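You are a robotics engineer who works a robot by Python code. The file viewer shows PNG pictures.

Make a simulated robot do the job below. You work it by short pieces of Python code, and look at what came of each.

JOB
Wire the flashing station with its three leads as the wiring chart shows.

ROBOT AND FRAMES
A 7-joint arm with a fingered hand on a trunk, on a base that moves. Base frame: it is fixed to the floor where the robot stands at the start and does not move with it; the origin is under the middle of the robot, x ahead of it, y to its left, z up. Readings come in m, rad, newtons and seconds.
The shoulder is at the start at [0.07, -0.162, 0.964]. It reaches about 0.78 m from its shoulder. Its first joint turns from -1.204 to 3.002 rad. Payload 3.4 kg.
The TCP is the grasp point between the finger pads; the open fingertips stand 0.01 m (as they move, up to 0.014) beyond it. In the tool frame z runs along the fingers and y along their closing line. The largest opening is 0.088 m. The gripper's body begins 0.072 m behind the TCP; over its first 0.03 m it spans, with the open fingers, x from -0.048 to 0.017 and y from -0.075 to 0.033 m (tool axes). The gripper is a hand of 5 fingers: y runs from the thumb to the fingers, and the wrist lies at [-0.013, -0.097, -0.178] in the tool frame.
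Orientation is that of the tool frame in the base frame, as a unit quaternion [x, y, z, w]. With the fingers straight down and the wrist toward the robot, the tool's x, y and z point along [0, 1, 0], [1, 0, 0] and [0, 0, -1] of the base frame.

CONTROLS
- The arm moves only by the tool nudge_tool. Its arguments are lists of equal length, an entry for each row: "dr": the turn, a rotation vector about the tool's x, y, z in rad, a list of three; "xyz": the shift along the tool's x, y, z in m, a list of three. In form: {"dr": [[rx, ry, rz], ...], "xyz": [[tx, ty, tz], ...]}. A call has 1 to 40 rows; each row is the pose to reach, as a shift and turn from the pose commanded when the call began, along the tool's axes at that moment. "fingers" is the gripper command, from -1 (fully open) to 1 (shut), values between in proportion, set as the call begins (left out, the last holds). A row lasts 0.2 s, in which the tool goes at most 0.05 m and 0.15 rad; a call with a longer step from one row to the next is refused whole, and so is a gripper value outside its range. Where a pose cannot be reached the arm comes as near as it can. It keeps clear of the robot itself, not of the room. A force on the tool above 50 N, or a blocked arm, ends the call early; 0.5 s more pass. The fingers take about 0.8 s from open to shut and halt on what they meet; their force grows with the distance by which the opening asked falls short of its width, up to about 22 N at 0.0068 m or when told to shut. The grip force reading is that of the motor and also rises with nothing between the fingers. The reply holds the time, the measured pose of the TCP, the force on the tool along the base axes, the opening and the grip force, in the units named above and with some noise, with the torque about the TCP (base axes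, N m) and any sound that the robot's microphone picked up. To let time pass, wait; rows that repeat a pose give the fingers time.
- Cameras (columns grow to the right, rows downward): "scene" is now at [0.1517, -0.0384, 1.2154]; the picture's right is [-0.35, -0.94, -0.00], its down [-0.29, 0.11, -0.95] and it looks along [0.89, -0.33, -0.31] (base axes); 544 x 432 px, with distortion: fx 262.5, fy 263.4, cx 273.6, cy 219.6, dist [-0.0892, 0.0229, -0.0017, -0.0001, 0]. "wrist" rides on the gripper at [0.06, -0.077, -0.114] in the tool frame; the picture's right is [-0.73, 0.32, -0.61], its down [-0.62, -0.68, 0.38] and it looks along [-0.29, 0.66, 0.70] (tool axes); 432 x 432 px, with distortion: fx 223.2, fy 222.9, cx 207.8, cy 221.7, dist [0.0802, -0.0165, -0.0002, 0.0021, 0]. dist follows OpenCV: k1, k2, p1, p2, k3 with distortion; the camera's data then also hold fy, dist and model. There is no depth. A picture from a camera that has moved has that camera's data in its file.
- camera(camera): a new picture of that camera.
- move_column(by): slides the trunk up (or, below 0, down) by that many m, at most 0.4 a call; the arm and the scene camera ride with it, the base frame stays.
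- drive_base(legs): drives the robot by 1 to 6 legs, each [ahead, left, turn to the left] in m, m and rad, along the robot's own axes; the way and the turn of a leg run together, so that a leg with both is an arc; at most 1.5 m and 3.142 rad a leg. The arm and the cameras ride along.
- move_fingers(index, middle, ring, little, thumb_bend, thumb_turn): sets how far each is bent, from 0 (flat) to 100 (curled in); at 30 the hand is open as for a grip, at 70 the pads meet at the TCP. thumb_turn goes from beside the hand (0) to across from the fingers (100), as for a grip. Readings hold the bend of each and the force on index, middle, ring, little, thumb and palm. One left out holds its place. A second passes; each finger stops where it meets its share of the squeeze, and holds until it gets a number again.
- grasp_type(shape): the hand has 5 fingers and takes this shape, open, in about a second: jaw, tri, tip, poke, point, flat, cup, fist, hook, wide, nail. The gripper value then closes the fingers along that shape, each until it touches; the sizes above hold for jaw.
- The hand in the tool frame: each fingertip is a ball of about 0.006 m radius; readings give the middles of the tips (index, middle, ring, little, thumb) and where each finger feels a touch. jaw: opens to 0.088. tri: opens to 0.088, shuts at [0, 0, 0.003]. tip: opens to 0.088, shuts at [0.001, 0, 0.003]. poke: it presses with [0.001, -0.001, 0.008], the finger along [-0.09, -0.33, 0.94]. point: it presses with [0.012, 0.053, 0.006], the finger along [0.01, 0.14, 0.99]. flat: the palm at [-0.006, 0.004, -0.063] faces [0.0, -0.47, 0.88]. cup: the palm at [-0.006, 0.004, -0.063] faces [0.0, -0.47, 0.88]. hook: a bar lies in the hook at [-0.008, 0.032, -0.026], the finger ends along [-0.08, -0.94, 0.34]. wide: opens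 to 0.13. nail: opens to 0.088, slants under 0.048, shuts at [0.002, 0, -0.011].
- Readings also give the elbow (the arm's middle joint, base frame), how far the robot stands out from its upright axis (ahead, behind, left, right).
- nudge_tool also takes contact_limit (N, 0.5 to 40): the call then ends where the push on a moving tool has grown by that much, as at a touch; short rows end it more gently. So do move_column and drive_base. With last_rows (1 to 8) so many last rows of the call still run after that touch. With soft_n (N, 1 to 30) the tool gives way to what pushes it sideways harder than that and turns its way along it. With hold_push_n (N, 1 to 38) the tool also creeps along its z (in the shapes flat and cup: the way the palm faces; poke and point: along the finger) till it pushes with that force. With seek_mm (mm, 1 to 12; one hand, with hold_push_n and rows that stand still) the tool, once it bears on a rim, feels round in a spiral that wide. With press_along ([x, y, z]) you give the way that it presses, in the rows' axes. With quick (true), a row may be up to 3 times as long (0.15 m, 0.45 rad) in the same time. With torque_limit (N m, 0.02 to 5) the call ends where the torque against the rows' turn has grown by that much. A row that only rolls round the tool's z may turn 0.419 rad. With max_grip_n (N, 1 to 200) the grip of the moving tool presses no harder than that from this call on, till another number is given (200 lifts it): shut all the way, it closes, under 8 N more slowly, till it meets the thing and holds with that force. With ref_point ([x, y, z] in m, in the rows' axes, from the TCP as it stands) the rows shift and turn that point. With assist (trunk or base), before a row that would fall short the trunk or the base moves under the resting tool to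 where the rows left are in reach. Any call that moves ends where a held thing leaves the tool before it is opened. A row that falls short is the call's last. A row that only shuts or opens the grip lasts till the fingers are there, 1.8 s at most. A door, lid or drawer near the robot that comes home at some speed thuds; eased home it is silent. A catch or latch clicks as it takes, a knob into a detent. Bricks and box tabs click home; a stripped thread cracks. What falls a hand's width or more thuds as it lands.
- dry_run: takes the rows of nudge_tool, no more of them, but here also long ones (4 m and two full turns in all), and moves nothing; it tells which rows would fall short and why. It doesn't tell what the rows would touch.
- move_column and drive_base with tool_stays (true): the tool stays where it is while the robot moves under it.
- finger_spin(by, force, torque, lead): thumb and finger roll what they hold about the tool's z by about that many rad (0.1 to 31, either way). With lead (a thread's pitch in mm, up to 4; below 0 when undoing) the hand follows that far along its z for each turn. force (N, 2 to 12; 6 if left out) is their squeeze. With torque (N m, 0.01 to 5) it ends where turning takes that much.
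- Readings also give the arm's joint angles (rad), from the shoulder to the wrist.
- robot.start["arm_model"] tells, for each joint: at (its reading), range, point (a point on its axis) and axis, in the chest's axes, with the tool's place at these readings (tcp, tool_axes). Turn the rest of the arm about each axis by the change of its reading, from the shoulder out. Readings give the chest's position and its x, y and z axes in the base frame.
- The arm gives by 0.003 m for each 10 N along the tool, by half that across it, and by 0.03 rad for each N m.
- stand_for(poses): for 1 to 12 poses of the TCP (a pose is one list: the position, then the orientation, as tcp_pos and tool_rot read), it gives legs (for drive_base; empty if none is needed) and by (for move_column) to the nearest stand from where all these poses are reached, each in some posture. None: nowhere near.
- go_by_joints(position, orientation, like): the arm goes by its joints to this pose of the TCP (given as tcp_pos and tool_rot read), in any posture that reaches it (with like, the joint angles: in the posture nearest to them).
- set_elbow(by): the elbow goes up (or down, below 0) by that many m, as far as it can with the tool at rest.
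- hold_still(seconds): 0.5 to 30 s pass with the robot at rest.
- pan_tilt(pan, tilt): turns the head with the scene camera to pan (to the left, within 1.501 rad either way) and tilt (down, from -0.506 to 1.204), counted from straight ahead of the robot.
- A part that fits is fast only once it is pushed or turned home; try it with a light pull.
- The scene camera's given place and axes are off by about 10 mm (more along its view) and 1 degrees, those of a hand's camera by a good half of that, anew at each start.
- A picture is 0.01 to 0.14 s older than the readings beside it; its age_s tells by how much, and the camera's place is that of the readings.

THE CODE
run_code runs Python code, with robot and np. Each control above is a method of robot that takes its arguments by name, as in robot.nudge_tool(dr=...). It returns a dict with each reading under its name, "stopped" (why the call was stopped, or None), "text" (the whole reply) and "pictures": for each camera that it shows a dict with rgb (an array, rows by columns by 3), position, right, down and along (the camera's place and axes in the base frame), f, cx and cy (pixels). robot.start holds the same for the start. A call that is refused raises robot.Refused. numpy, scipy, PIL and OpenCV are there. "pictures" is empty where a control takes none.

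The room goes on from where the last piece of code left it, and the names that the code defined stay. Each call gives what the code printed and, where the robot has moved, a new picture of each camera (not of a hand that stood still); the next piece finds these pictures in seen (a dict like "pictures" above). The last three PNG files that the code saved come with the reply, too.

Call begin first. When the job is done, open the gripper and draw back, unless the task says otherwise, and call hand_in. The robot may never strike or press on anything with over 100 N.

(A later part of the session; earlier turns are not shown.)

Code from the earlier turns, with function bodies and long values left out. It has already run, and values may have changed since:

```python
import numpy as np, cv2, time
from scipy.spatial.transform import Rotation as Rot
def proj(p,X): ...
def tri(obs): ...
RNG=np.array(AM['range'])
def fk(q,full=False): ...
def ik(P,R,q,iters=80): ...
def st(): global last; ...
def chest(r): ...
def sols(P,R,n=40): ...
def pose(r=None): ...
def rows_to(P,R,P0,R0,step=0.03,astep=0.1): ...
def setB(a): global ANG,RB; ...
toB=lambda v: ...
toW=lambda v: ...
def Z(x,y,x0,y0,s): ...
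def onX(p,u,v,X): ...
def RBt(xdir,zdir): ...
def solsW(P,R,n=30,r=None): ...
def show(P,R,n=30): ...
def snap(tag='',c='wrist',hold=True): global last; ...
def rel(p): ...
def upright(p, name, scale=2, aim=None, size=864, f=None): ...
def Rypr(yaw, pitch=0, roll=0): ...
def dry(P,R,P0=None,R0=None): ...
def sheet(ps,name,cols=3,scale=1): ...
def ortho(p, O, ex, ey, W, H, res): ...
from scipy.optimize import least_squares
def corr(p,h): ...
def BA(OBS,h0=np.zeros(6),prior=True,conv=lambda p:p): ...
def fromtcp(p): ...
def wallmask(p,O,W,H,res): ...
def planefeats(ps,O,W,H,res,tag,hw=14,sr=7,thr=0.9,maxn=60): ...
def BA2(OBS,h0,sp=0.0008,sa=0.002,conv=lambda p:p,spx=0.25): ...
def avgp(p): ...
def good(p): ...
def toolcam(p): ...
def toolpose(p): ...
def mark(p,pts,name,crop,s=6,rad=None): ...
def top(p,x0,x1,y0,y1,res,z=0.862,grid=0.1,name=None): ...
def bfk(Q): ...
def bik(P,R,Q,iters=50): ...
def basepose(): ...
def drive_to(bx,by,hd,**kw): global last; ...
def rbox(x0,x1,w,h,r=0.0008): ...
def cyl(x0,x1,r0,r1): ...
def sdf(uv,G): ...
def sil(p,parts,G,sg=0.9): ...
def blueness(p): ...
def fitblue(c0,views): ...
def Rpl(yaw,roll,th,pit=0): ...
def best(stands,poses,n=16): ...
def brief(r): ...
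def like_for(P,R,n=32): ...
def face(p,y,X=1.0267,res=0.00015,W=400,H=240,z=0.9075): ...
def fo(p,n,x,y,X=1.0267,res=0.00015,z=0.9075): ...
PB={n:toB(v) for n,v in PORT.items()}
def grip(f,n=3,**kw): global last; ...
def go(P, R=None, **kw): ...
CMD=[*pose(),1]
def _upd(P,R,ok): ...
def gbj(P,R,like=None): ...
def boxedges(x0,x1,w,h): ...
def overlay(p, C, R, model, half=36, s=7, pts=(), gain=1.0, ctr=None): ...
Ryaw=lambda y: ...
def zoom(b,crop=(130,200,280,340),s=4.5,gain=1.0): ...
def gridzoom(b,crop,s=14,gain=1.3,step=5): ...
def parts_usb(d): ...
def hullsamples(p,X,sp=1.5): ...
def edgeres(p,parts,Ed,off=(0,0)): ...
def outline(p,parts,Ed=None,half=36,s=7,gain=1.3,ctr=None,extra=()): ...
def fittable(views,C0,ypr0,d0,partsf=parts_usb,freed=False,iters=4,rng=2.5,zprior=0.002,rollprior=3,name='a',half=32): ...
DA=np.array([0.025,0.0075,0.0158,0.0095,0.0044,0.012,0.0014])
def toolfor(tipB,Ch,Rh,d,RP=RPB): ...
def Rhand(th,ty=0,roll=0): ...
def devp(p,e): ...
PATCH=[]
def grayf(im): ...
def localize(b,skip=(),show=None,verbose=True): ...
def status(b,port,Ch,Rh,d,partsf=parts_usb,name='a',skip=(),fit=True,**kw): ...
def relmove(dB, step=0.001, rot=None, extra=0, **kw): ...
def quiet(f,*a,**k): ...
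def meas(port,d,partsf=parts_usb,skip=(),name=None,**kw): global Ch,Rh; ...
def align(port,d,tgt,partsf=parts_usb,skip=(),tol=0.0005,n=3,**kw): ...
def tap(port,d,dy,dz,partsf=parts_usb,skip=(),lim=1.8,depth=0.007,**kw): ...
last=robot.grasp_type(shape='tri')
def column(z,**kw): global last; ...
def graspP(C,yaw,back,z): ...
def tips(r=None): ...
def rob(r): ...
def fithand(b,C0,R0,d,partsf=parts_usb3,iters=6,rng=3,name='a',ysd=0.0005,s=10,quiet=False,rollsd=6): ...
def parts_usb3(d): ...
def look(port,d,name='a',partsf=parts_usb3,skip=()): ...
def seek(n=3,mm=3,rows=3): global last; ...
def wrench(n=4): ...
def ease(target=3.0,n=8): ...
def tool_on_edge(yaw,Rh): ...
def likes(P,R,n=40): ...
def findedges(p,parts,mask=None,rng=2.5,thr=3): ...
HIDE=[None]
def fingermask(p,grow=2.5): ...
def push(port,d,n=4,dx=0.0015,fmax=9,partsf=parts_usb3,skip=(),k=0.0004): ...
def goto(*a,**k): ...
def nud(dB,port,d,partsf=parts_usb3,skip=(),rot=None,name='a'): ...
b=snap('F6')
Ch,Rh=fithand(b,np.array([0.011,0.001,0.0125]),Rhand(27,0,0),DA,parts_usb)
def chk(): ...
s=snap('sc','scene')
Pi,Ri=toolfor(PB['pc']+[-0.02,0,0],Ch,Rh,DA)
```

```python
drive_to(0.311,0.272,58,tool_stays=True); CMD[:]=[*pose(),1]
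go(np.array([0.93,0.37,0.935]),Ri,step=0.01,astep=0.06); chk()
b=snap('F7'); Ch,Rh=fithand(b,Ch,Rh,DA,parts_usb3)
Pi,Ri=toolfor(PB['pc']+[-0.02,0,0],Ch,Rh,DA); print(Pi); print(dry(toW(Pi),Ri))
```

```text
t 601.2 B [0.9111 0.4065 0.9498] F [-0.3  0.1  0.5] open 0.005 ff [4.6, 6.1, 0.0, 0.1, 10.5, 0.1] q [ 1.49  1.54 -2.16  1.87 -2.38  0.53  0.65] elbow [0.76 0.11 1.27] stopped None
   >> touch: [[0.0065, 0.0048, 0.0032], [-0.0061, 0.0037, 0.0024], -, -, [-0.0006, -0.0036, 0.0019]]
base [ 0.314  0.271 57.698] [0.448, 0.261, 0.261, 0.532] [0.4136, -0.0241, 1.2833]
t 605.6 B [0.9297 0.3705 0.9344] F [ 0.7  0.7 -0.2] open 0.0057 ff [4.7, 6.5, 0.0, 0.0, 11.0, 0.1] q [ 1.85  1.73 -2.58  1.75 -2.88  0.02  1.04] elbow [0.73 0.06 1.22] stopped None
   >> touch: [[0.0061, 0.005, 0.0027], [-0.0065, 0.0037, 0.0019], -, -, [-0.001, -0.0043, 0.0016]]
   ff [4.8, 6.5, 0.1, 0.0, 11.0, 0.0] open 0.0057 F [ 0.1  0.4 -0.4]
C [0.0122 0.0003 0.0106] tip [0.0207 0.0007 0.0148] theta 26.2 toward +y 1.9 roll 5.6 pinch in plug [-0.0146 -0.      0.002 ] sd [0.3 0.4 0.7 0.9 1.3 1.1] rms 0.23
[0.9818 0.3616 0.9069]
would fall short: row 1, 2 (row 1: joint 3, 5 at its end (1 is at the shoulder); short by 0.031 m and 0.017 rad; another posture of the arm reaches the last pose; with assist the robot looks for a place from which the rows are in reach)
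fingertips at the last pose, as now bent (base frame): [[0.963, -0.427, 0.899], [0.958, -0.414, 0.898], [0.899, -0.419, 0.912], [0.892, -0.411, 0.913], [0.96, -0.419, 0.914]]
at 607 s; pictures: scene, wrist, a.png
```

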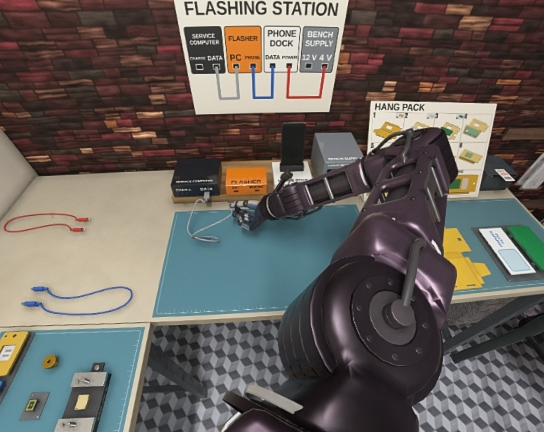

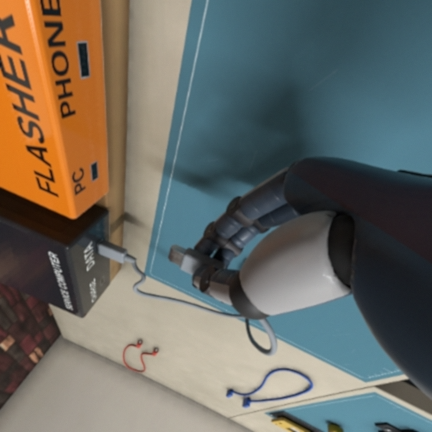

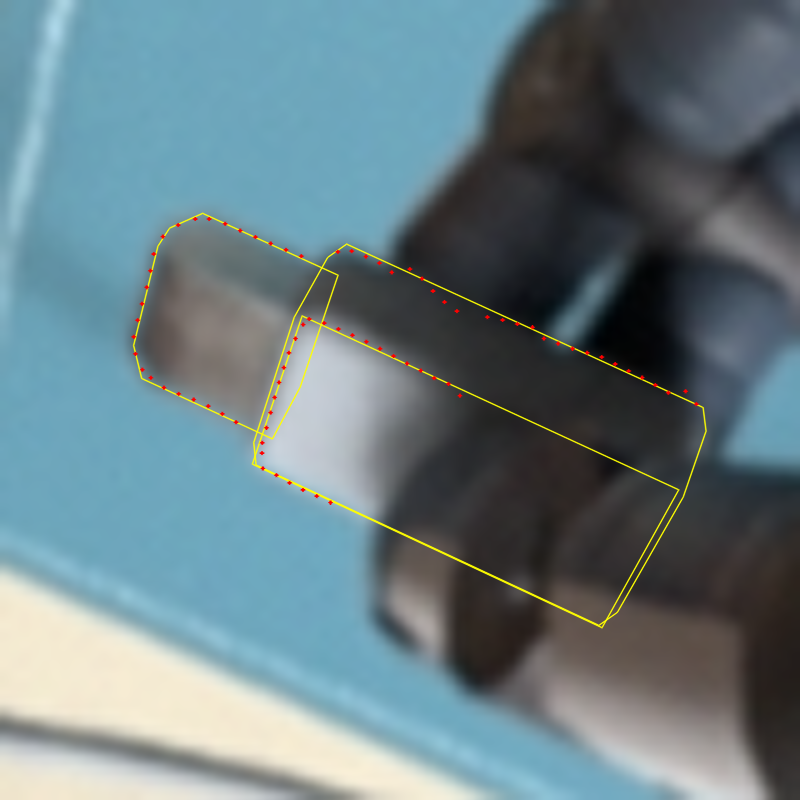

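```python
L=likes(Pi,Ri,80); print()
L=likes(np.array([0.90,0.38,0.98]),Ri,80)
```

```text
0.78 [ 0.88  1.52 -1.78  1.45 -2.08 -0.21  0.4 ] elbow [0.76 0.11 1.22]
0.73 [-0.42  1.44 -0.32  1.45  0.2   0.12 -2.02] elbow [0.75 0.09 1.19]
0.68 [ 0.39  1.52 -1.26  1.45 -2.18 -0.18  0.47] elbow [0.76 0.1  1.21]
0.64 [-0.51  1.14  0.16  1.45 -1.42  0.37 -0.74] elbow [0.71 0.06 1.13]
0.62 [-0.53  1.35 -0.09  1.45 -0.72  0.15 -1.2 ] elbow [0.74 0.08 1.18]

0.51 [ 0.5   1.77 -1.33  2.   -0.53 -0.24 -1.14] elbow [0.74 0.07 1.28]
0.51 [ 1.12  1.77 -1.84  2.    0.02 -0.2  -1.77] elbow [0.73 0.05 1.26]
0.51 [-0.62  0.82  0.62  2.   -2.07  0.83 -0.23] elbow [0.64 0.04 1.08]
0.29 [ 1.69  1.85 -2.27  2.   -2.5   0.26  0.64] elbow [0.71 0.03 1.22]
0.27 [-0.42  0.62  0.69  2.    1.03 -1.09  2.74] elbow [0.61 0.08 1.02]
at 607 s; pictures: none, as the robot has not moved
```

```python
go(np.array([0.90,0.38,0.965]),CMD[1],step=0.01)
def jpath(P,R,like,n=11):
    cp,cR=chest(last); q0=np.array(last['joint angles'])
    Q=np.array([like],float)
    for k in range(40):
        p,Rq,pts,axs=bfk(Q); e=np.c_[cR.T@(toW(P)-cp)-p,0.3*Rot.from_matrix((cR.T@R)@Rq.transpose(0,2,1)).as_rotvec()]
        J=np.concatenate([np.cross(axs,p[:,None]-pts),0.3*axs],2).transpose(0,2,1)[0]
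        Q=Q+np.clip(J.T@np.linalg.solve(J@J.T+1e-4*np.eye(6),e[0]),-0.3,0.3)
    q1=Q[0]; print('end q',np.round(q1,2))
    Qs=q0+np.linspace(0,1,n)[:,None]*(q1-q0); p,Rq,pts,axs=bfk(Qs)
    for i in range(n): print(np.round(toB(cp+cR@p[i]),3),'turn',round(np.degrees(Rot.from_matrix(cR@Rq[i]@R.T).magnitude())),'elbow',np.round(toB(cp+cR@pts[i,3]),2),'wrist',np.round(toB(cp+cR@pts[i,6]),2))
    return q1
q1=jpath(np.array([0.90,0.38,0.975]),Ri,[-0.4,0.85,0.4,1.9,-2.0,0.8,-0.3])
```

```text
t 608.0 B [0.8984 0.3799 0.9652] F [ 1.5 -0.2 -0.6] open 0.0056 ff [4.3, 6.5, 0.2, 0.1, 10.7, 0.0] q [ 1.61  1.8  -2.28  1.95 -2.74  0.16  0.89] elbow [0.72 0.04 1.23] stopped None
   >> touch: [[0.0069, 0.0052, 0.0021], [-0.0071, 0.0037, 0.0025], -, -, [0.0006, -0.0042, 0.0013]]
end q [-0.62  0.82  0.61  1.99 -2.07  0.83 -0.23]
[0.898 0.38  0.966] turn 2 elbow [0.72 0.04 1.23] wrist [0.83 0.27 1.04]
[0.904 0.422 0.992] turn 9 elbow [0.74 0.06 1.24] wrist [0.84 0.31 1.06]
[0.895 0.47  1.008] turn 16 elbow [0.76 0.09 1.24] wrist [0.84 0.35 1.07]
[0.874 0.516 1.015] turn 21 elbow [0.77 0.12 1.22] wrist [0.83 0.39 1.08]
[0.851 0.551 1.018] turn 24 elbow [0.77 0.13 1.2 ] wrist [0.81 0.42 1.08]
[0.833 0.573 1.019] turn 24 elbow [0.77 0.14 1.17] wrist [0.8  0.44 1.08]
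[0.826 0.577 1.016] turn 23 elbow [0.76 0.14 1.14] wrist [0.79 0.44 1.07]
[0.833 0.562 1.009] turn 20 elbow [0.74 0.13 1.11] wrist [0.79 0.43 1.07]
[0.852 0.525 0.998] turn 15 elbow [0.71 0.1  1.08] wrist [0.8  0.4  1.06]
[0.877 0.464 0.984] turn 8 elbow [0.68 0.07 1.07] wrist [0.82 0.34 1.05]
[0.9   0.38  0.975] turn 0 elbow [0.64 0.04 1.07] wrist [0.83 0.27 1.05]
at 608 s; pictures: scene, wrist
```

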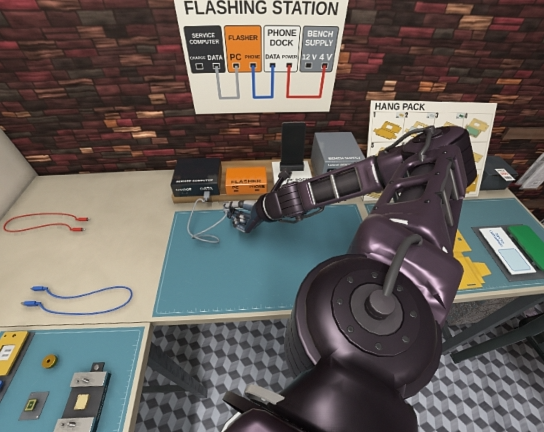

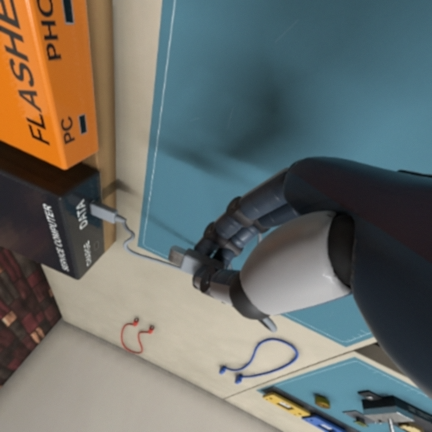

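```python
def solveq(P,R,like):
    cp,cR=chest(last); Q=np.array([like],float)
    for k in range(60):
        p,Rq,pts,axs=bfk(Q); e=np.c_[cR.T@(toW(P)-cp)-p,0.3*Rot.from_matrix((cR.T@R)@Rq.transpose(0,2,1)).as_rotvec()]
        J=np.concatenate([np.cross(axs,p[:,None]-pts),0.3*axs],2).transpose(0,2,1)[0]
        Q=Q+np.clip(J.T@np.linalg.solve(J@J.T+1e-4*np.eye(6),e[0]),-0.2,0.2)
    return Q[0]
def dev(q0,q1,n=9):
    p,Rq,pts,axs=bfk(q0+np.linspace(0,1,n)[:,None]*(q1-q0)); return np.linalg.norm(p-(p[0]+np.linspace(0,1,n)[:,None]*(p[-1]-p[0])),axis=1).max()
P_=np.array([0.90,0.38,0.975]); q0=np.array(last['joint angles']); qs=[q0]
for f in (0.25,0.5,0.75,1.0):
    q=solveq(P_,Ri,q0+(q1-q0)*f); print(np.round(q,2),round(dev(qs[-1],q),3)); qs.append(q)
```

```text
[ 1.29  1.78 -1.99  1.99 -2.99  0.21  1.22] 0.002
[ 0.71  1.75 -1.51  1.99 -3.52  0.22  1.82] 0.005
[-0.84  1.02  0.59  1.99 -2.1   0.58 -0.02] 0.127
[-0.62  0.82  0.61  1.99 -2.07  0.83 -0.23] 0.004
at 608 s; pictures: none, as the robot has not moved
```

```python
def repost_plan(P,R,q1,n=4,fixed=(2,4)):
    cp,cR=chest(last); q0=np.array(last['joint angles']); Pt=cR.T@(toW(P)-cp); Rt=cR.T@R; out=[]; prev=q0
    for f in np.arange(1,n+1)/n:
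        qi=q0+(q1-q0)*f
        def res(q):
            p,Rq,_,_=bfk(q[None]); w=np.full(7,0.002); w[list(fixed)]=1
            return np.r_[p[0]-Pt,0.1*Rot.from_matrix(Rt@Rq[0].T).as_rotvec(),w*(q-qi)]
        q=least_squares(res,np.clip(0.5*(qi+prev),RNG[:,0]+0.06,RNG[:,1]-0.06),bounds=(RNG[:,0]+0.05,RNG[:,1]-0.05)).x
        p,Rq,pts,_=bfk(q[None]); Pw=cp+cR@p[0]; Rw=cR@Rq[0]
        print(np.round(q,2),np.round(toB(Pw),3),'turn',round(np.degrees(Rot.from_matrix(Rw@R.T).magnitude())),'dev',round(dev(prev,q),3),'elbow',np.round(toB(cp+cR@pts[0,3]),2))
        out.append((Pw,Rw,q)); prev=q
    return out
plan=repost_plan(P_,Ri,q1,4)
```

```text
[ 0.84  1.77 -1.56  1.96 -2.57  0.15  0.88] [0.901 0.38  0.976] turn 5 dev 0.008 elbow [0.74 0.06 1.27]
[-0.    1.84 -0.84  1.91 -2.41  0.01  0.87] [0.904 0.384 0.975] turn 11 dev 0.011 elbow [0.75 0.1  1.31]
[-0.44  1.69 -0.12  2.   -2.24  0.76  0.82] [0.908 0.406 0.965] turn 25 dev 0.013 elbow [0.77 0.11 1.27]
[-0.62  0.82  0.61  1.99 -2.07  0.83 -0.23] [0.9   0.38  0.975] turn 0 dev 0.048 elbow [0.64 0.04 1.07]
at 608 s; pictures: none, as the robot has not moved
```

```python
plan=repost_plan(P_+[0,0,0.005],Ri,solveq(P_+[0,0,0.005],Ri,q1),6)
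for Pw,Rw,q in plan:
    gbj(Pw,Rw,[float(x) for x in q])
chk()
print(dry(toW(Pi),Ri))
```

```text
[ 1.12  1.78 -1.79  1.99 -2.63  0.19  0.89] [0.901 0.38  0.981] turn 3 dev 0.004 elbow [0.73 0.05 1.26]
[ 0.57  1.78 -1.31  1.96 -2.52  0.11  0.87] [0.902 0.381 0.981] turn 7 dev 0.003 elbow [0.74 0.07 1.28]
[-0.    1.86 -0.83  1.92 -2.4   0.02  0.88] [0.904 0.384 0.98 ] turn 11 dev 0.006 elbow [0.75 0.1  1.31]
[-0.4   1.9  -0.35  1.99 -2.29  0.42  0.98] [0.908 0.402 0.972] turn 21 dev 0.004 elbow [0.77 0.14 1.32]
[-0.44  1.42  0.14  1.99 -2.18  1.01  0.53] [0.908 0.408 0.969] turn 25 dev 0.014 elbow [0.75 0.09 1.2 ]
[-0.62  0.82  0.62  2.   -2.07  0.84 -0.22] [0.9  0.38 0.98] turn 0 dev 0.028 elbow [0.64 0.04 1.07]
t 609.2 B [0.9003 0.3795 0.9815] F [ 0.3 -0.1 -0.3] open 0.0056 ff [4.4, 6.6, 0.1, 0.0, 10.7, 0.0] q [ 1.27  1.78 -1.95  1.97 -2.58  0.19  0.82] elbow [0.73 0.05 1.26] stopped None
   >> touch: [[0.0073, 0.0042, 0.0037], [-0.0074, 0.004, 0.0018], -, -, [0.0003, -0.0049, 0.0015]]
t 610.8 B [0.9022 0.3816 0.9819] F [ 0.1 -0.8 -0.1] open 0.0061 ff [4.6, 6.2, 0.0, 0.1, 10.8, 0.1] q [ 0.94  1.72 -1.68  1.91 -2.53  0.13  0.82] elbow [0.74 0.07 1.29] stopped None
   >> touch: [[0.0068, 0.0042, 0.003], [-0.0067, 0.004, 0.0013], -, -, [-0.0007, -0.0042, 0.0012]]
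t 613.4 B [0.9044 0.384  0.9819] F [0.  0.7 0.1] open 0.0061 ff [4.8, 6.2, 0.1, 0.0, 10.8, 0.0] q [ 0.06  1.76 -0.89  1.88 -2.39  0.06  0.81] elbow [0.75 0.1  1.31] stopped None
   >> touch: [[0.0072, 0.004, 0.0029], [-0.0074, 0.0039, 0.0016], -, -, [0.0003, -0.0034, 0.0019]]
t 614.9 B [0.908  0.4019 0.9723] F [ 0.6 -0.4 -0.5] open 0.0061 ff [4.8, 6.2, 0.0, 0.0, 10.8, 0.0] q [-0.4   1.75 -0.28  1.96 -2.27  0.52  0.85] elbow [0.77 0.12 1.3 ] stopped None
   >> touch: [[0.0071, 0.0042, 0.0027], [-0.0072, 0.0038, 0.0021], -, -, [0.0001, -0.0034, 0.0015]]
t 616.1 B [0.9084 0.4078 0.9685] F [-0.8 -0.5 -0.3] open 0.0061 ff [4.9, 6.2, 0.0, 0.1, 10.8, 0.0] q [-0.3   1.4  -0.08  1.95 -2.25  0.96  0.55] elbow [0.75 0.1  1.22] stopped None
   >> touch: [[0.0066, 0.004, 0.0027], [-0.0066, 0.0039, 0.0013], -, -, [-0.0004, -0.0037, 0.0021]]
t 618.5 B [0.8985 0.3809 0.9801] F [-0.1  0.1 -1. ] open 0.0057 ff [3.8, 7.0, 0.1, 0.1, 10.7, 0.0] q [-0.6   0.79  0.55  1.95 -2.09  0.79 -0.27] elbow [0.63 0.04 1.09] stopped None
   >> touch: [[0.0074, 0.0031, 0.0035], [-0.0058, 0.0037, 0.0016], -, -, [0.0006, -0.0038, 0.0022]]
   ff [4.0, 7.1, 0.1, 0.1, 10.7, 0.0] open 0.0057 F [ 0.1 -0.  -0.3]
every row is in reach
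fingertips at the last pose, as now bent (base frame): [[0.963, -0.429, 0.899], [0.958, -0.417, 0.899], [0.9, -0.421, 0.913], [0.893, -0.413, 0.914], [0.961, -0.422, 0.915]]
at 619 s; pictures: scene, wrist
```

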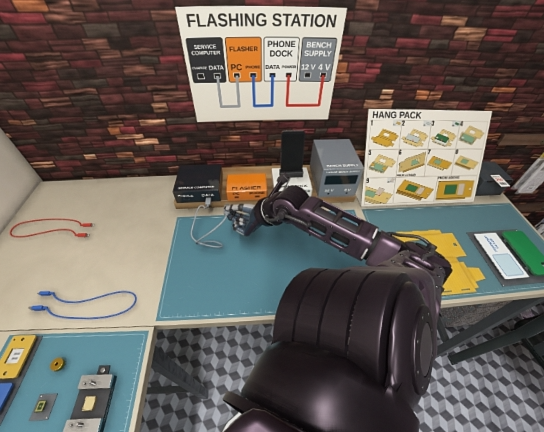

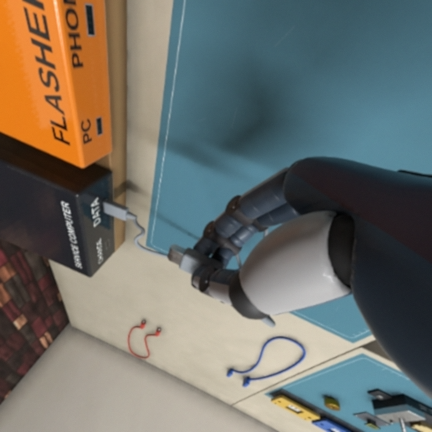

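```python
go(np.array([0.95,0.365,0.925]),Ri,step=0.012,extra=1)
b=snap('F8'); Ch,Rh=fithand(b,Ch,Rh,DA,parts_usb3,name='b')
Pi,Ri=toolfor(PB['pc']+[-0.02,0,0],Ch,Rh,DA); print(Pi)
go(Pi,Ri,step=0.006,contact_limit=3,extra=2)
b=snap('F9'); SK_=('cd','cdL')
P,R,Ch,Rh,off=status(b,'pc',Ch,Rh,DA,parts_usb3,skip=SK_)
```

```text
t 620.8 B [0.9503 0.3645 0.9266] F [ 0.8  0.2 -0.5] open 0.0057 ff [4.1, 6.9, 0.0, 0.1, 10.7, 0.0] q [-0.46  0.84  0.41  1.59 -1.84  0.65 -0.61] elbow [0.65 0.06 1.09] stopped None
   >> touch: [[0.0082, 0.0048, 0.0036], [-0.0062, 0.0033, 0.0017], -, -, [0.0007, -0.0043, 0.0021]]
C [0.013  0.0003 0.0106] tip [0.0218 0.0005 0.0143] theta 22.8 toward +y 1.3 roll 4.5 pinch in plug [-0.0145 -0.0001  0.0029] sd [0.3 0.4 0.7 0.9 1.4 1.1] rms 0.39
[0.9813 0.361  0.9069]
t 623.6 B [0.9818 0.3612 0.9071] F [ 0.1 -0.1 -0.1] open 0.0057 ff [4.0, 6.8, 0.0, 0.0, 10.7, 0.0] q [-0.29  0.85  0.36  1.31 -1.58  0.72 -0.98] elbow [0.67 0.09 1.08] stopped None
   >> touch: [[0.0084, 0.0041, 0.0025], [-0.006, 0.0046, 0.0014], -, -, [-0.0004, -0.0038, 0.0022]]
feat [('pc', [0.8, -0.2], 0.96), ('pcL', [-0.0, -0.0], 0.9), ('ph', [1.6, 0.4], 0.98), ('phL', [1.2, -0.4], 0.91)] shift B [0.354  0.1173 0.1181] left [-0.1  0.1  0.7 -0.1 -0.4 -0.5  0.1  0.3]
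C [0.0126 0.0006 0.011 ] tip [0.0212 0.001  0.015 ] theta 24.9 toward +y 2.5 roll 4.1 pinch in plug [-0.0143 -0.0001  0.003 ] sd [0.3 0.4 0.7 1.  1.4 1.1] rms 0.26
tip - port (mm) [-19.1  -0.4  -0.4] yaw 1.9 pitch up -1.1 wide axis [ 0.034 -0.999  0.004]
at 624 s; pictures: scene, wrist, b.png, a.png
```

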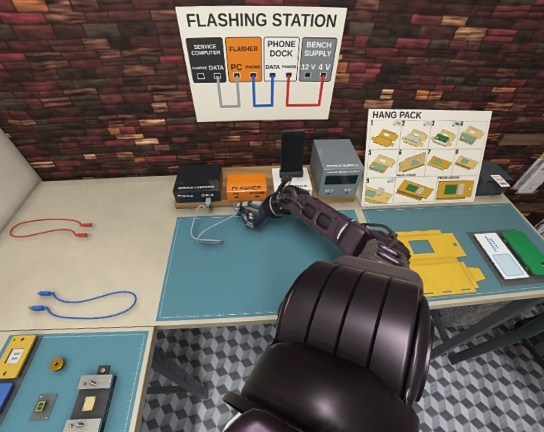

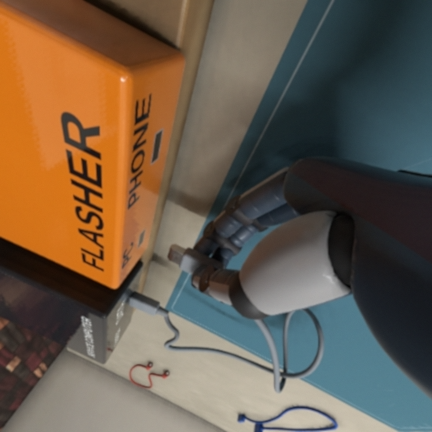

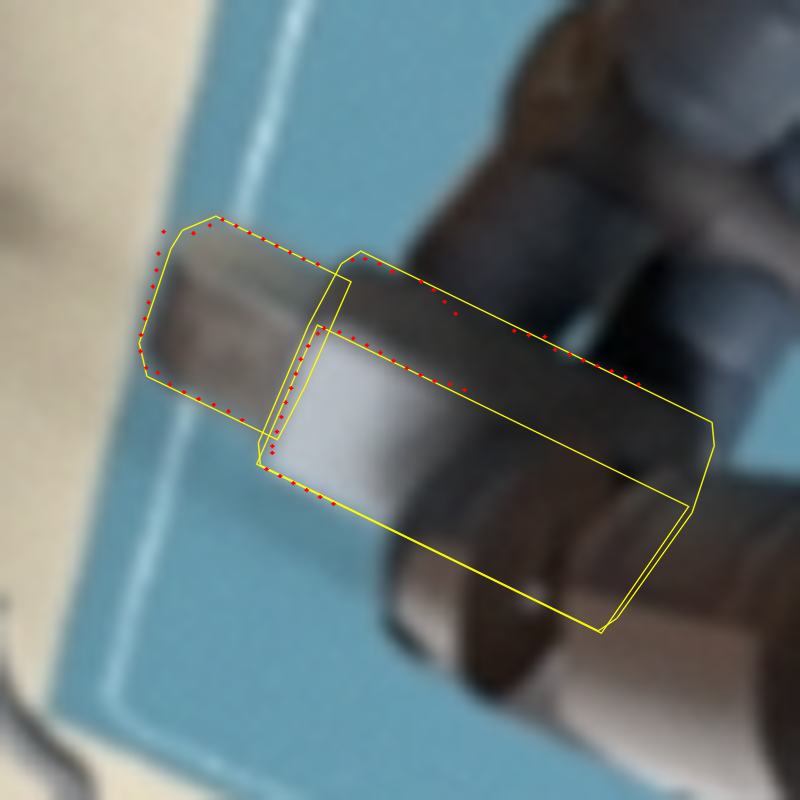

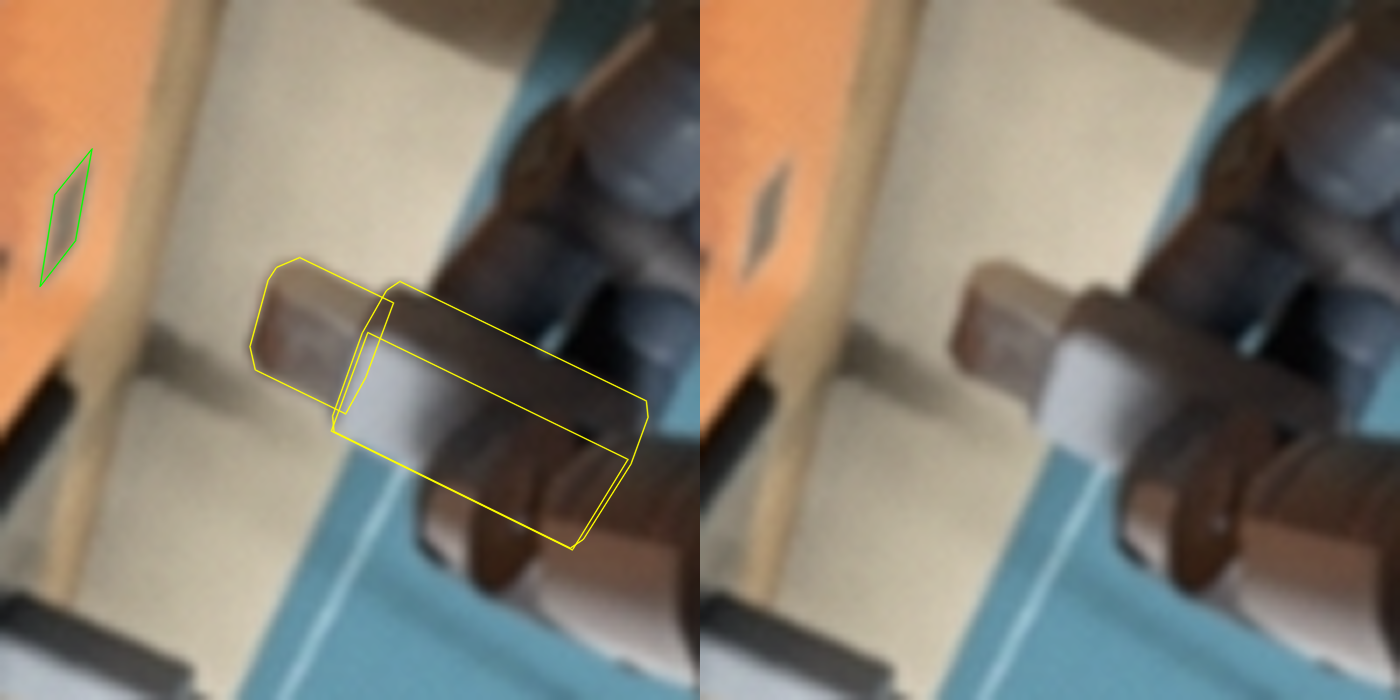

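```python
relmove([0.010,0.0004,0.0004],step=0.003,rot=[0,-0.8,-1.0],extra=1,quiet=True)
off=align('pc',DA,[-0.008,0.0002,0.0],parts_usb3,skip=SK_)
ALL=tuple(p[0] for p in PATCH)
relmove([0.0055,0,0],step=0.002,extra=1,quiet=True)
off=align('pc',DA,[-0.0025,0.0002,0.0],parts_usb3,skip=ALL,name='a')
```

```text
off [-7.4 -1.2 -1.3] yaw 0.9 pitch -5.0 Ch [13.3  1.4 10.9] tcp [-33.5  -5.9   0.7] F [-0.3 -0.1 -0. ] ff 3.7,10.8
  off [-8.4  0.2 -0. ] yaw 1.4 pitch -5.2 Ch [13.3  1.4 11.1] tcp [-34.5  -4.7   2.1] F [-0.1 -0.1 -0. ] ff 3.7,10.8
  off [-1.6  0.4 -2. ] yaw 0.5 pitch -6.3 Ch [13.2  1.9 10.8] tcp [-27.6  -4.    0.8] F [ 0.   0.3 -0.3] ff 3.2,11.0
  off [-3.1  1.   0.8] yaw -0.3 pitch -5.1 Ch [13.2  1.7 10.6] tcp [-29.   -3.2   3.1] F [0.3 0.1 0.4] ff 3.1,11.5
  off [-3.4 -1.3 -1.3] yaw -0.3 pitch -5.2 Ch [13.3  1.7 10.6] tcp [-29.3  -5.4   1.1] F [-0.1  0.4 -0.3] ff 2.9,11.4
at 630 s; pictures: scene, wrist, a.png
```

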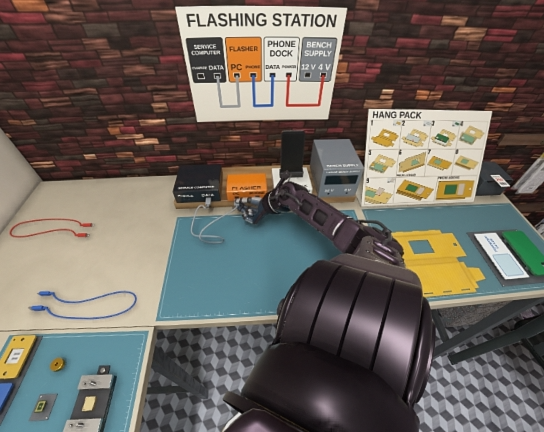

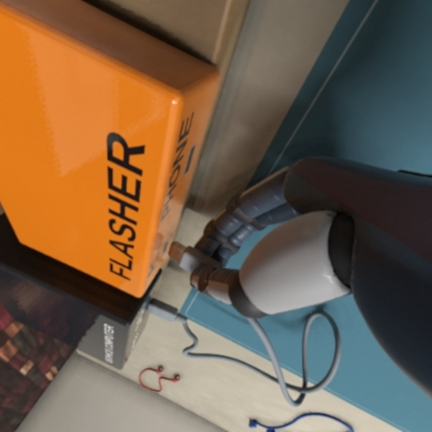

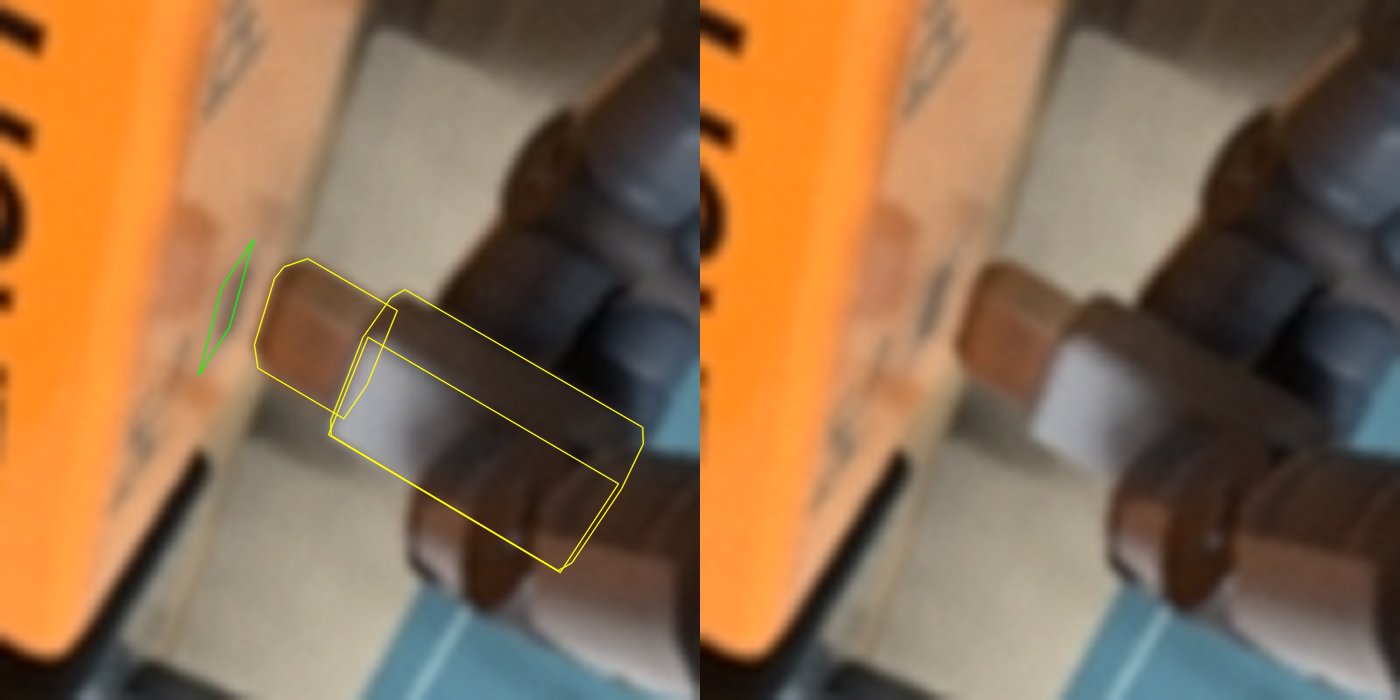

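```python
for i in range(2):
    b=snap('F10'); print(last['fingertips'],last['touch'],last['finger forces'])
    C1,R1=fithand(b,Ch,Rh,DA,parts_usb3,name='b',rollsd=4)
```

```text
[[0.0062, 0.0097, 0.0028], [-0.0058, 0.0069, 0.0019], [-0.0205, -0.0039, -0.0552], [-0.0316, -0.0052, -0.0587], [0.0009, -0.0084, 0.0015]] [[0.0074, 0.0055, 0.0033], [-0.0037, 0.0035, 0.0018], None, None, [0.0008, -0.0038, 0.0024]] [3.1, 7.6, 0.0, 0.1, 10.4, 0.0]
C [0.0129 0.002  0.0103] tip [0.0215 0.0034 0.0142] theta 24.6 toward +y 8.2 roll 3.9 pinch in plug [-0.0144 -0.0001  0.0024] sd [0.2 0.4 0.7 1.  1.3 1. ] rms 0.26
[[0.0082, 0.0089, 0.0042], [-0.0059, 0.0082, 0.0029], [-0.0205, -0.0039, -0.0552], [-0.0316, -0.0052, -0.0587], [-0.0009, -0.0071, 0.0024]] [[0.0088, 0.0055, 0.0029], [-0.0064, 0.0034, 0.0034], None, None, [0.0004, -0.0035, 0.0017]] [4.0, 6.8, 0.0, 0.0, 10.7, 0.0]
C [0.0126 0.0004 0.0111] tip [0.0212 0.0005 0.0149] theta 24.1 toward +y 0.7 roll 6.9 pinch in plug [-0.0144 -0.0001  0.0027] sd [0.2 0.4 0.7 0.9 1.3 1.1] rms 0.28
at 631 s; pictures: scene, wrist, b.png
```

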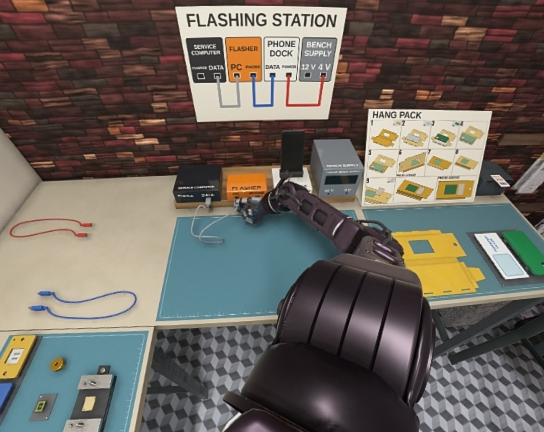

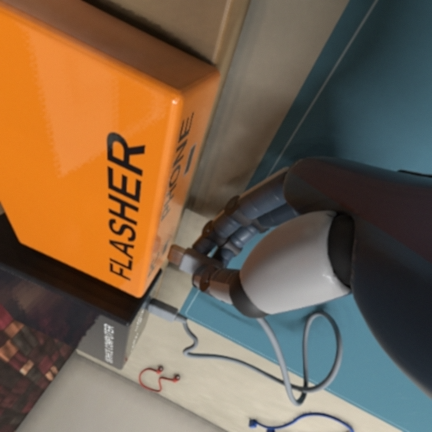

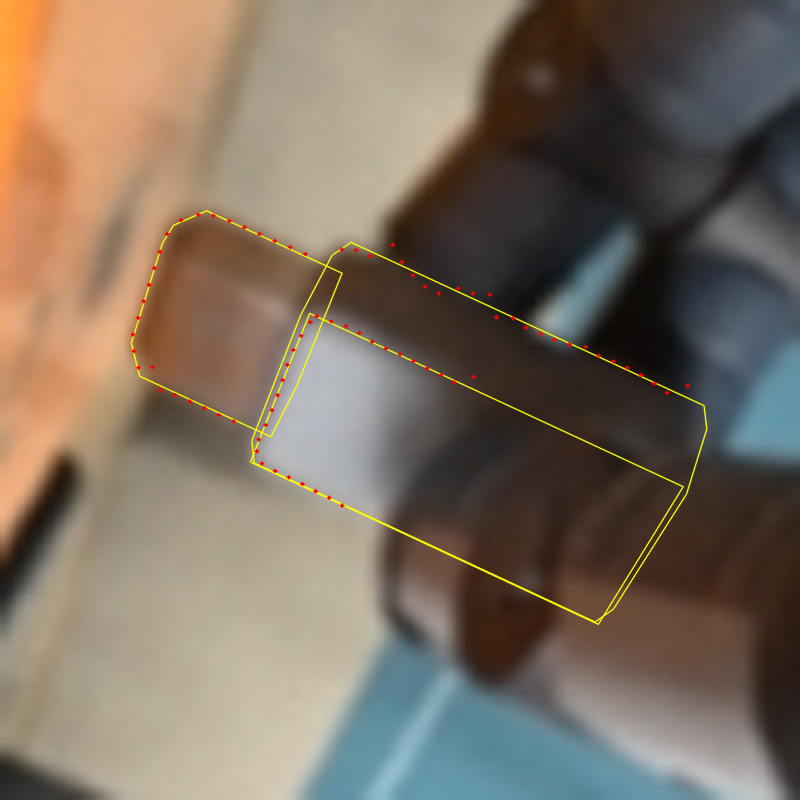

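```python
Ch,Rh=C1,R1
off=align('pc',DA,[-0.0025,0.0002,0.0],parts_usb3,skip=ALL,tol=0.0007)
if max(abs(off[1]-0.0002),abs(off[2]))<0.001:
    relmove([0.008,0,0],step=0.0008,contact_limit=3)
    HIDE[0]='pc'
    try: off,b=meas('pc',DA,parts_usb3,ALL,name='a')
    finally: HIDE[0]=None
```

```text
off [-3.8 -0.4  1.1] yaw 0.4 pitch 1.2 Ch [12.5  0.3 11. ] tcp [-29.3  -5.4   1.1] F [-0.6  0.4 -0.2] ff 4.0,10.7
  off [-2.2  0.3  0.1] yaw 0.8 pitch 0.7 Ch [12.4  0.4 11.1] tcp [-27.6  -5.    0.3] F [-0.4  0.1 -0.1] ff 4.0,10.7
t 635.5 B [1.0019 0.3626 0.9077] F [-1.6  0.1 -1.1] open 0.0057 ff [4.2, 8.2, 0.0, 0.0, 11.5, 0.0] q [-0.2   0.86  0.32  1.21 -1.56  0.73 -1.03] elbow [0.68 0.11 1.08] stopped stopped in row 10: the force on the tool changed by as much as was asked; the commanded pose now lies on the row's line, as far along as the tool got
   >> touch: [[0.0073, 0.0047, 0.0035], [-0.0049, 0.0042, 0.0023], -, -, [0.0, -0.0029, 0.0019]]
   >> stopped in row 10: the force on the tool changed by as much as was asked; the commanded pose now lies on the row's line, as far along as the tool got
  off [ 1.4 -0.4 -0.1] yaw -0.3 pitch -2.3 Ch [12.7  1.1 10.2] tcp [-23.9  -4.5   1.2] F [-1.5  0.  -1. ] ff 4.3,11.5
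at 636 s; pictures: scene, wrist, a.png
```

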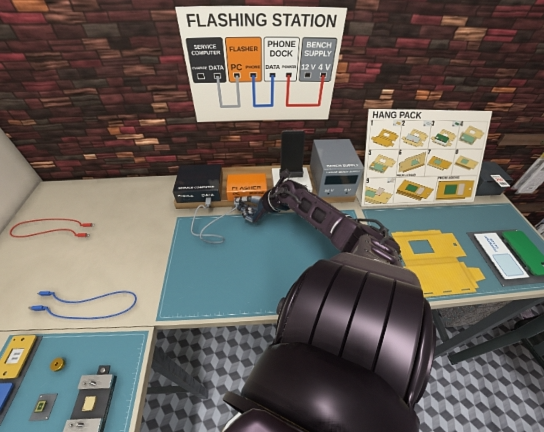

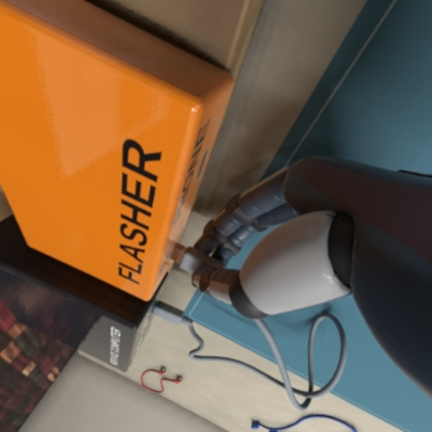

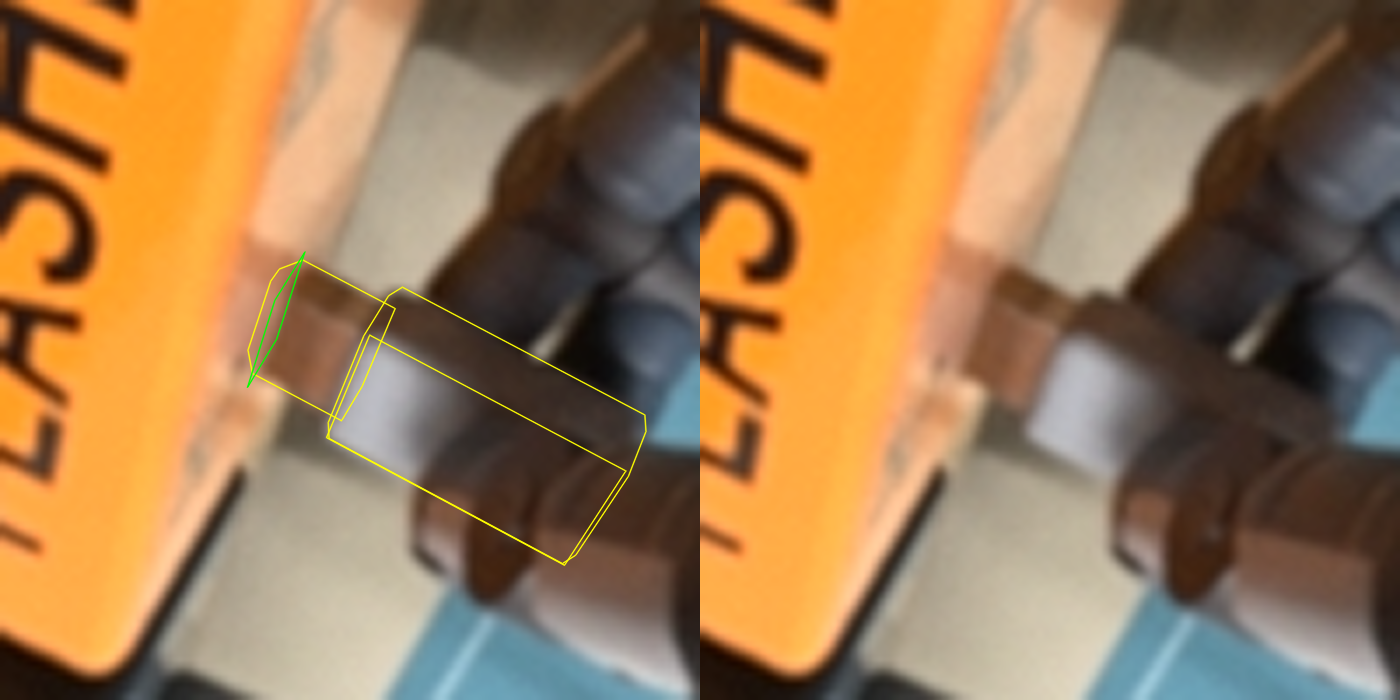

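```python
off=nud([0.8,0.5,-0.6],'pc',DA,skip=ALL)
off=nud([1.2,0.3,0],'pc',DA,skip=ALL)
```

```text
off [ 1.1 -0.7  0.9] yaw -1.7 pitch -1.2 Ch [12.   0.7  9.9] tcp [-23.4  -4.5   1.6] F [-1.4 -0.1  0.4] ff 4.5,11.0
  off [ 1.5 -1.3  0.7] yaw -1.4 pitch -1.5 Ch [11.8  0.9  9.9] tcp [-22.8  -5.3   1.7] F [-4.3 -0.2 -0.2] ff 4.7,10.7
at 639 s; pictures: scene, wrist, a.png
```

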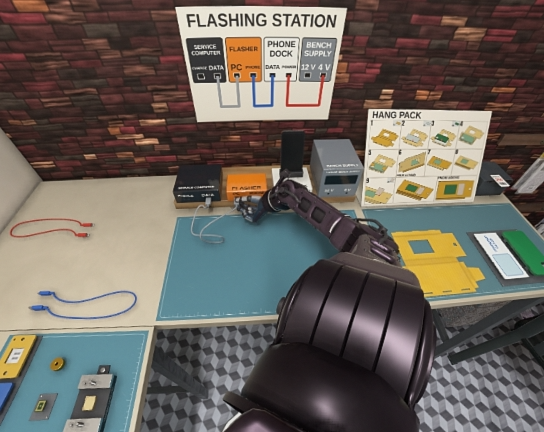

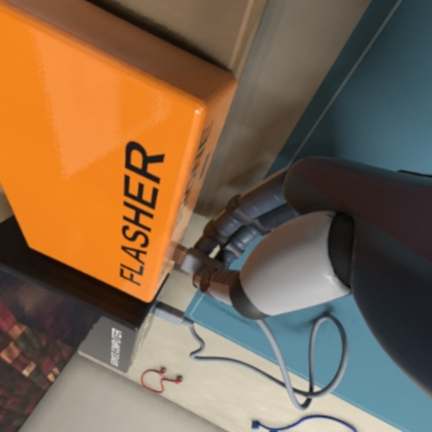

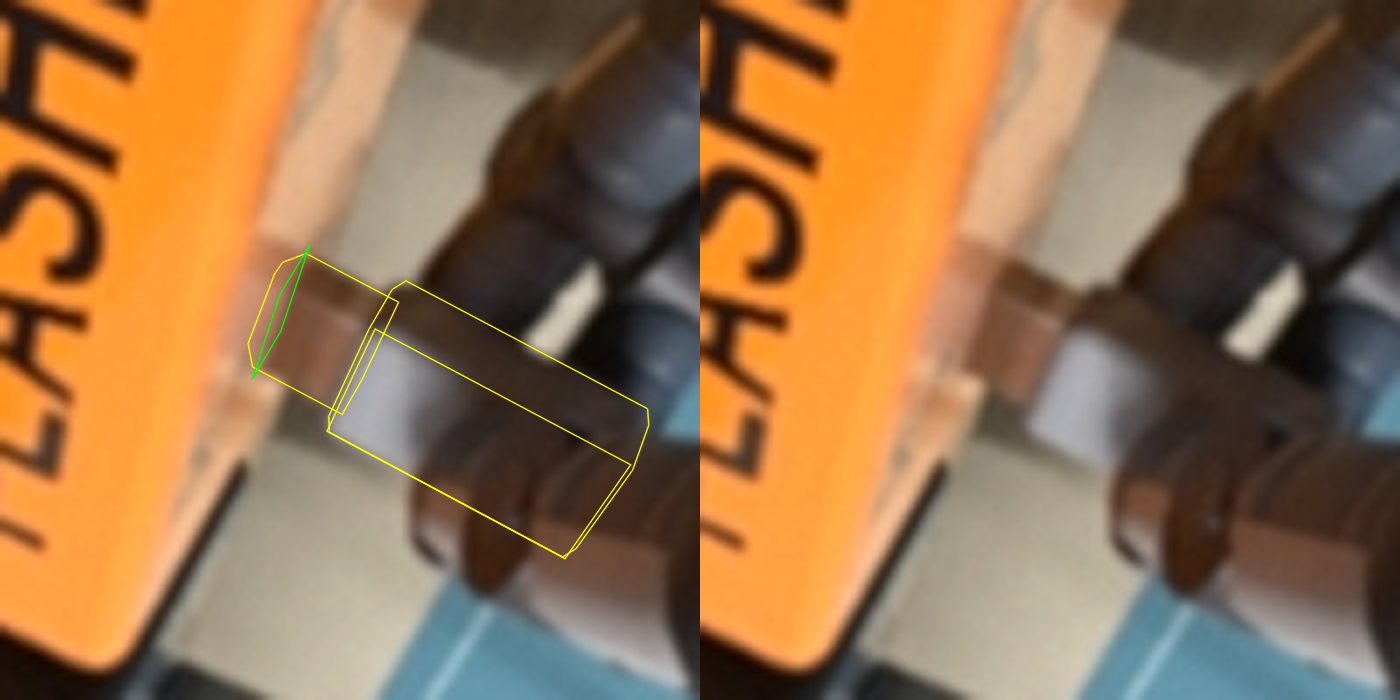

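```python
off=nud([-0.8,1.2,-0.5],'pc',DA,skip=ALL)
off=nud([0.5,0.8,0],'pc',DA,skip=ALL)
off=nud([1.0,0,0],'pc',DA,skip=ALL)
```

```text
off [ 2.  -0.7  0.6] yaw -3.3 pitch -0.6 Ch [12.   0.7  9.5] tcp [-22.3  -4.    1.2] F [-3.5 -0.   0.3] ff 4.2,11.0
  off [ 2.1 -0.7  0.7] yaw -2.3 pitch -0.2 Ch [12.3  0.5  9.4] tcp [-22.5  -4.    1. ] F [-3.6 -0.8  0. ] ff 3.9,11.7
  off [2.9 0.4 0. ] yaw -3.0 pitch 1.4 Ch [12.2 -0.1  9.2] tcp [-21.4  -2.7  -0.5] F [-5.8 -0.9  0.2] ff 3.5,11.4
at 643 s; pictures: scene, wrist, a.png
```

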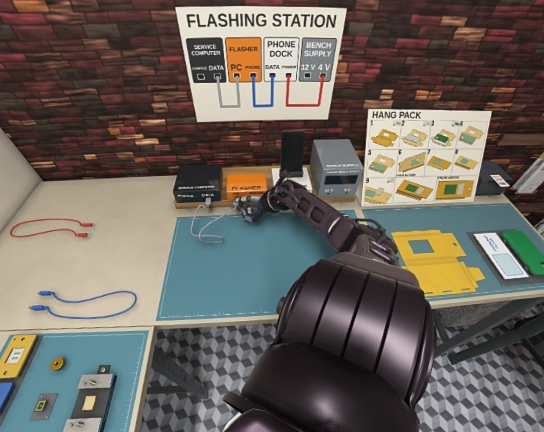

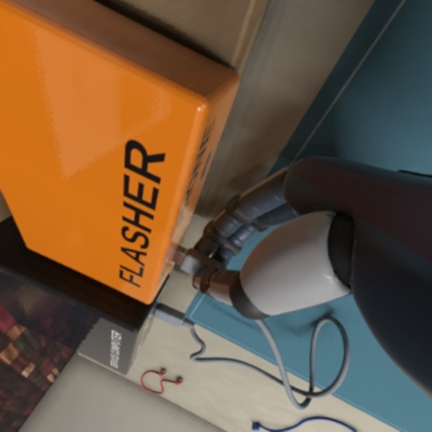

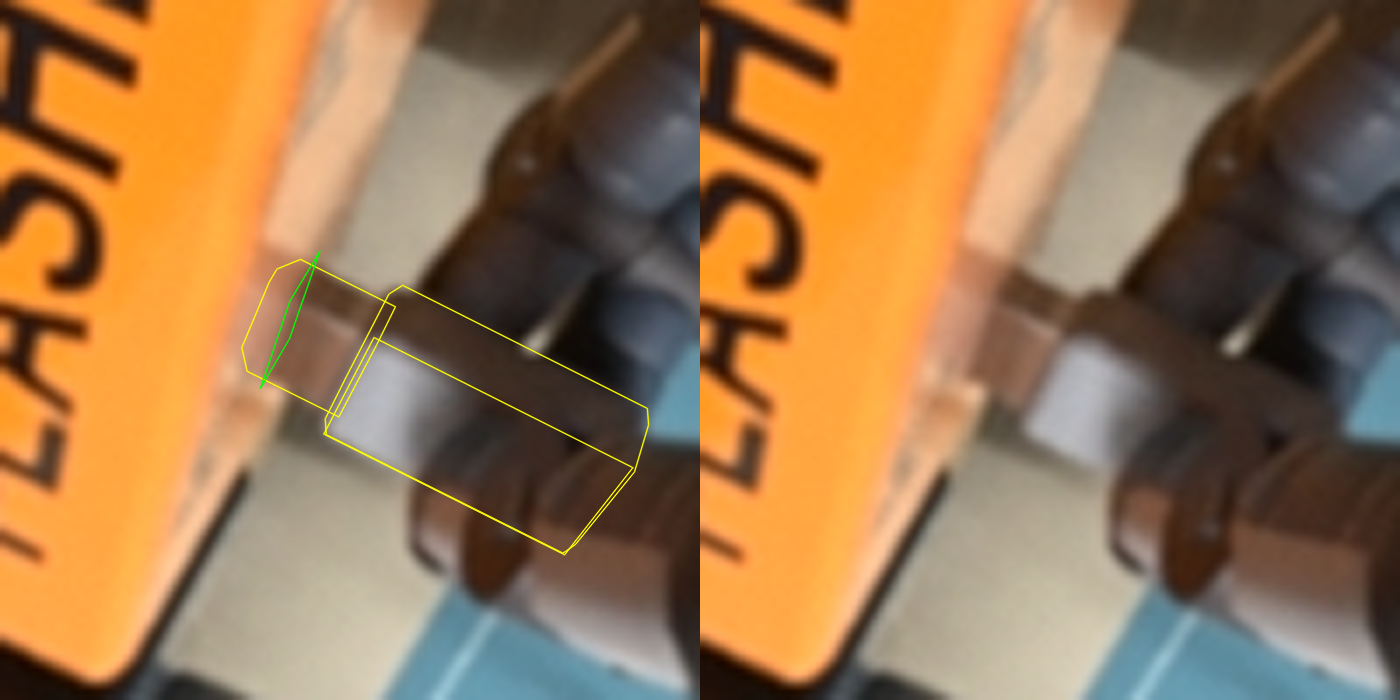

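```python
grip(1.0,2,max_grip_n=16)
off=nud([1.5,0,0.3],'pc',DA,skip=ALL)
off=nud([1.5,0,0],'pc',DA,skip=ALL)
print(last['fingertips'])
```

```text
t 643.6 B [1.004  0.3654 0.9062] F [-5.2 -0.6 -0.1] open 0.0055 ff [5.2, 10.5, 0.0, 0.0, 15.3, 0.0] q [-0.17  0.86  0.31  1.18 -1.56  0.74 -1.04] elbow [0.68 0.11 1.08] stopped None
   >> touch: [[0.0075, 0.0043, 0.0029], [-0.0051, 0.0032, 0.001], -, -, [0.0, -0.0034, 0.0022]]
  off [3.7 0.1 0.2] yaw -2.2 pitch -0.5 Ch [12.7 -0.2  8.8] tcp [-20.9  -2.6  -0.2] F [-6.9 -1.   0.1] ff 5.3,15.9
  off [3.9 0.8 0. ] yaw -2.4 pitch -2.6 Ch [11.1  0.9  9.4] tcp [-19.7  -2.9   1.3] F [-7.9 -0.8  0.6] ff 6.4,15.2
[[0.008, 0.0079, 0.0026], [-0.009, 0.0071, 0.0014], [-0.0205, -0.0039, -0.0552], [-0.0316, -0.0052, -0.0587], [0.0001, -0.0072, 0.0015]]
at 647 s; pictures: scene, wrist, a.png
```

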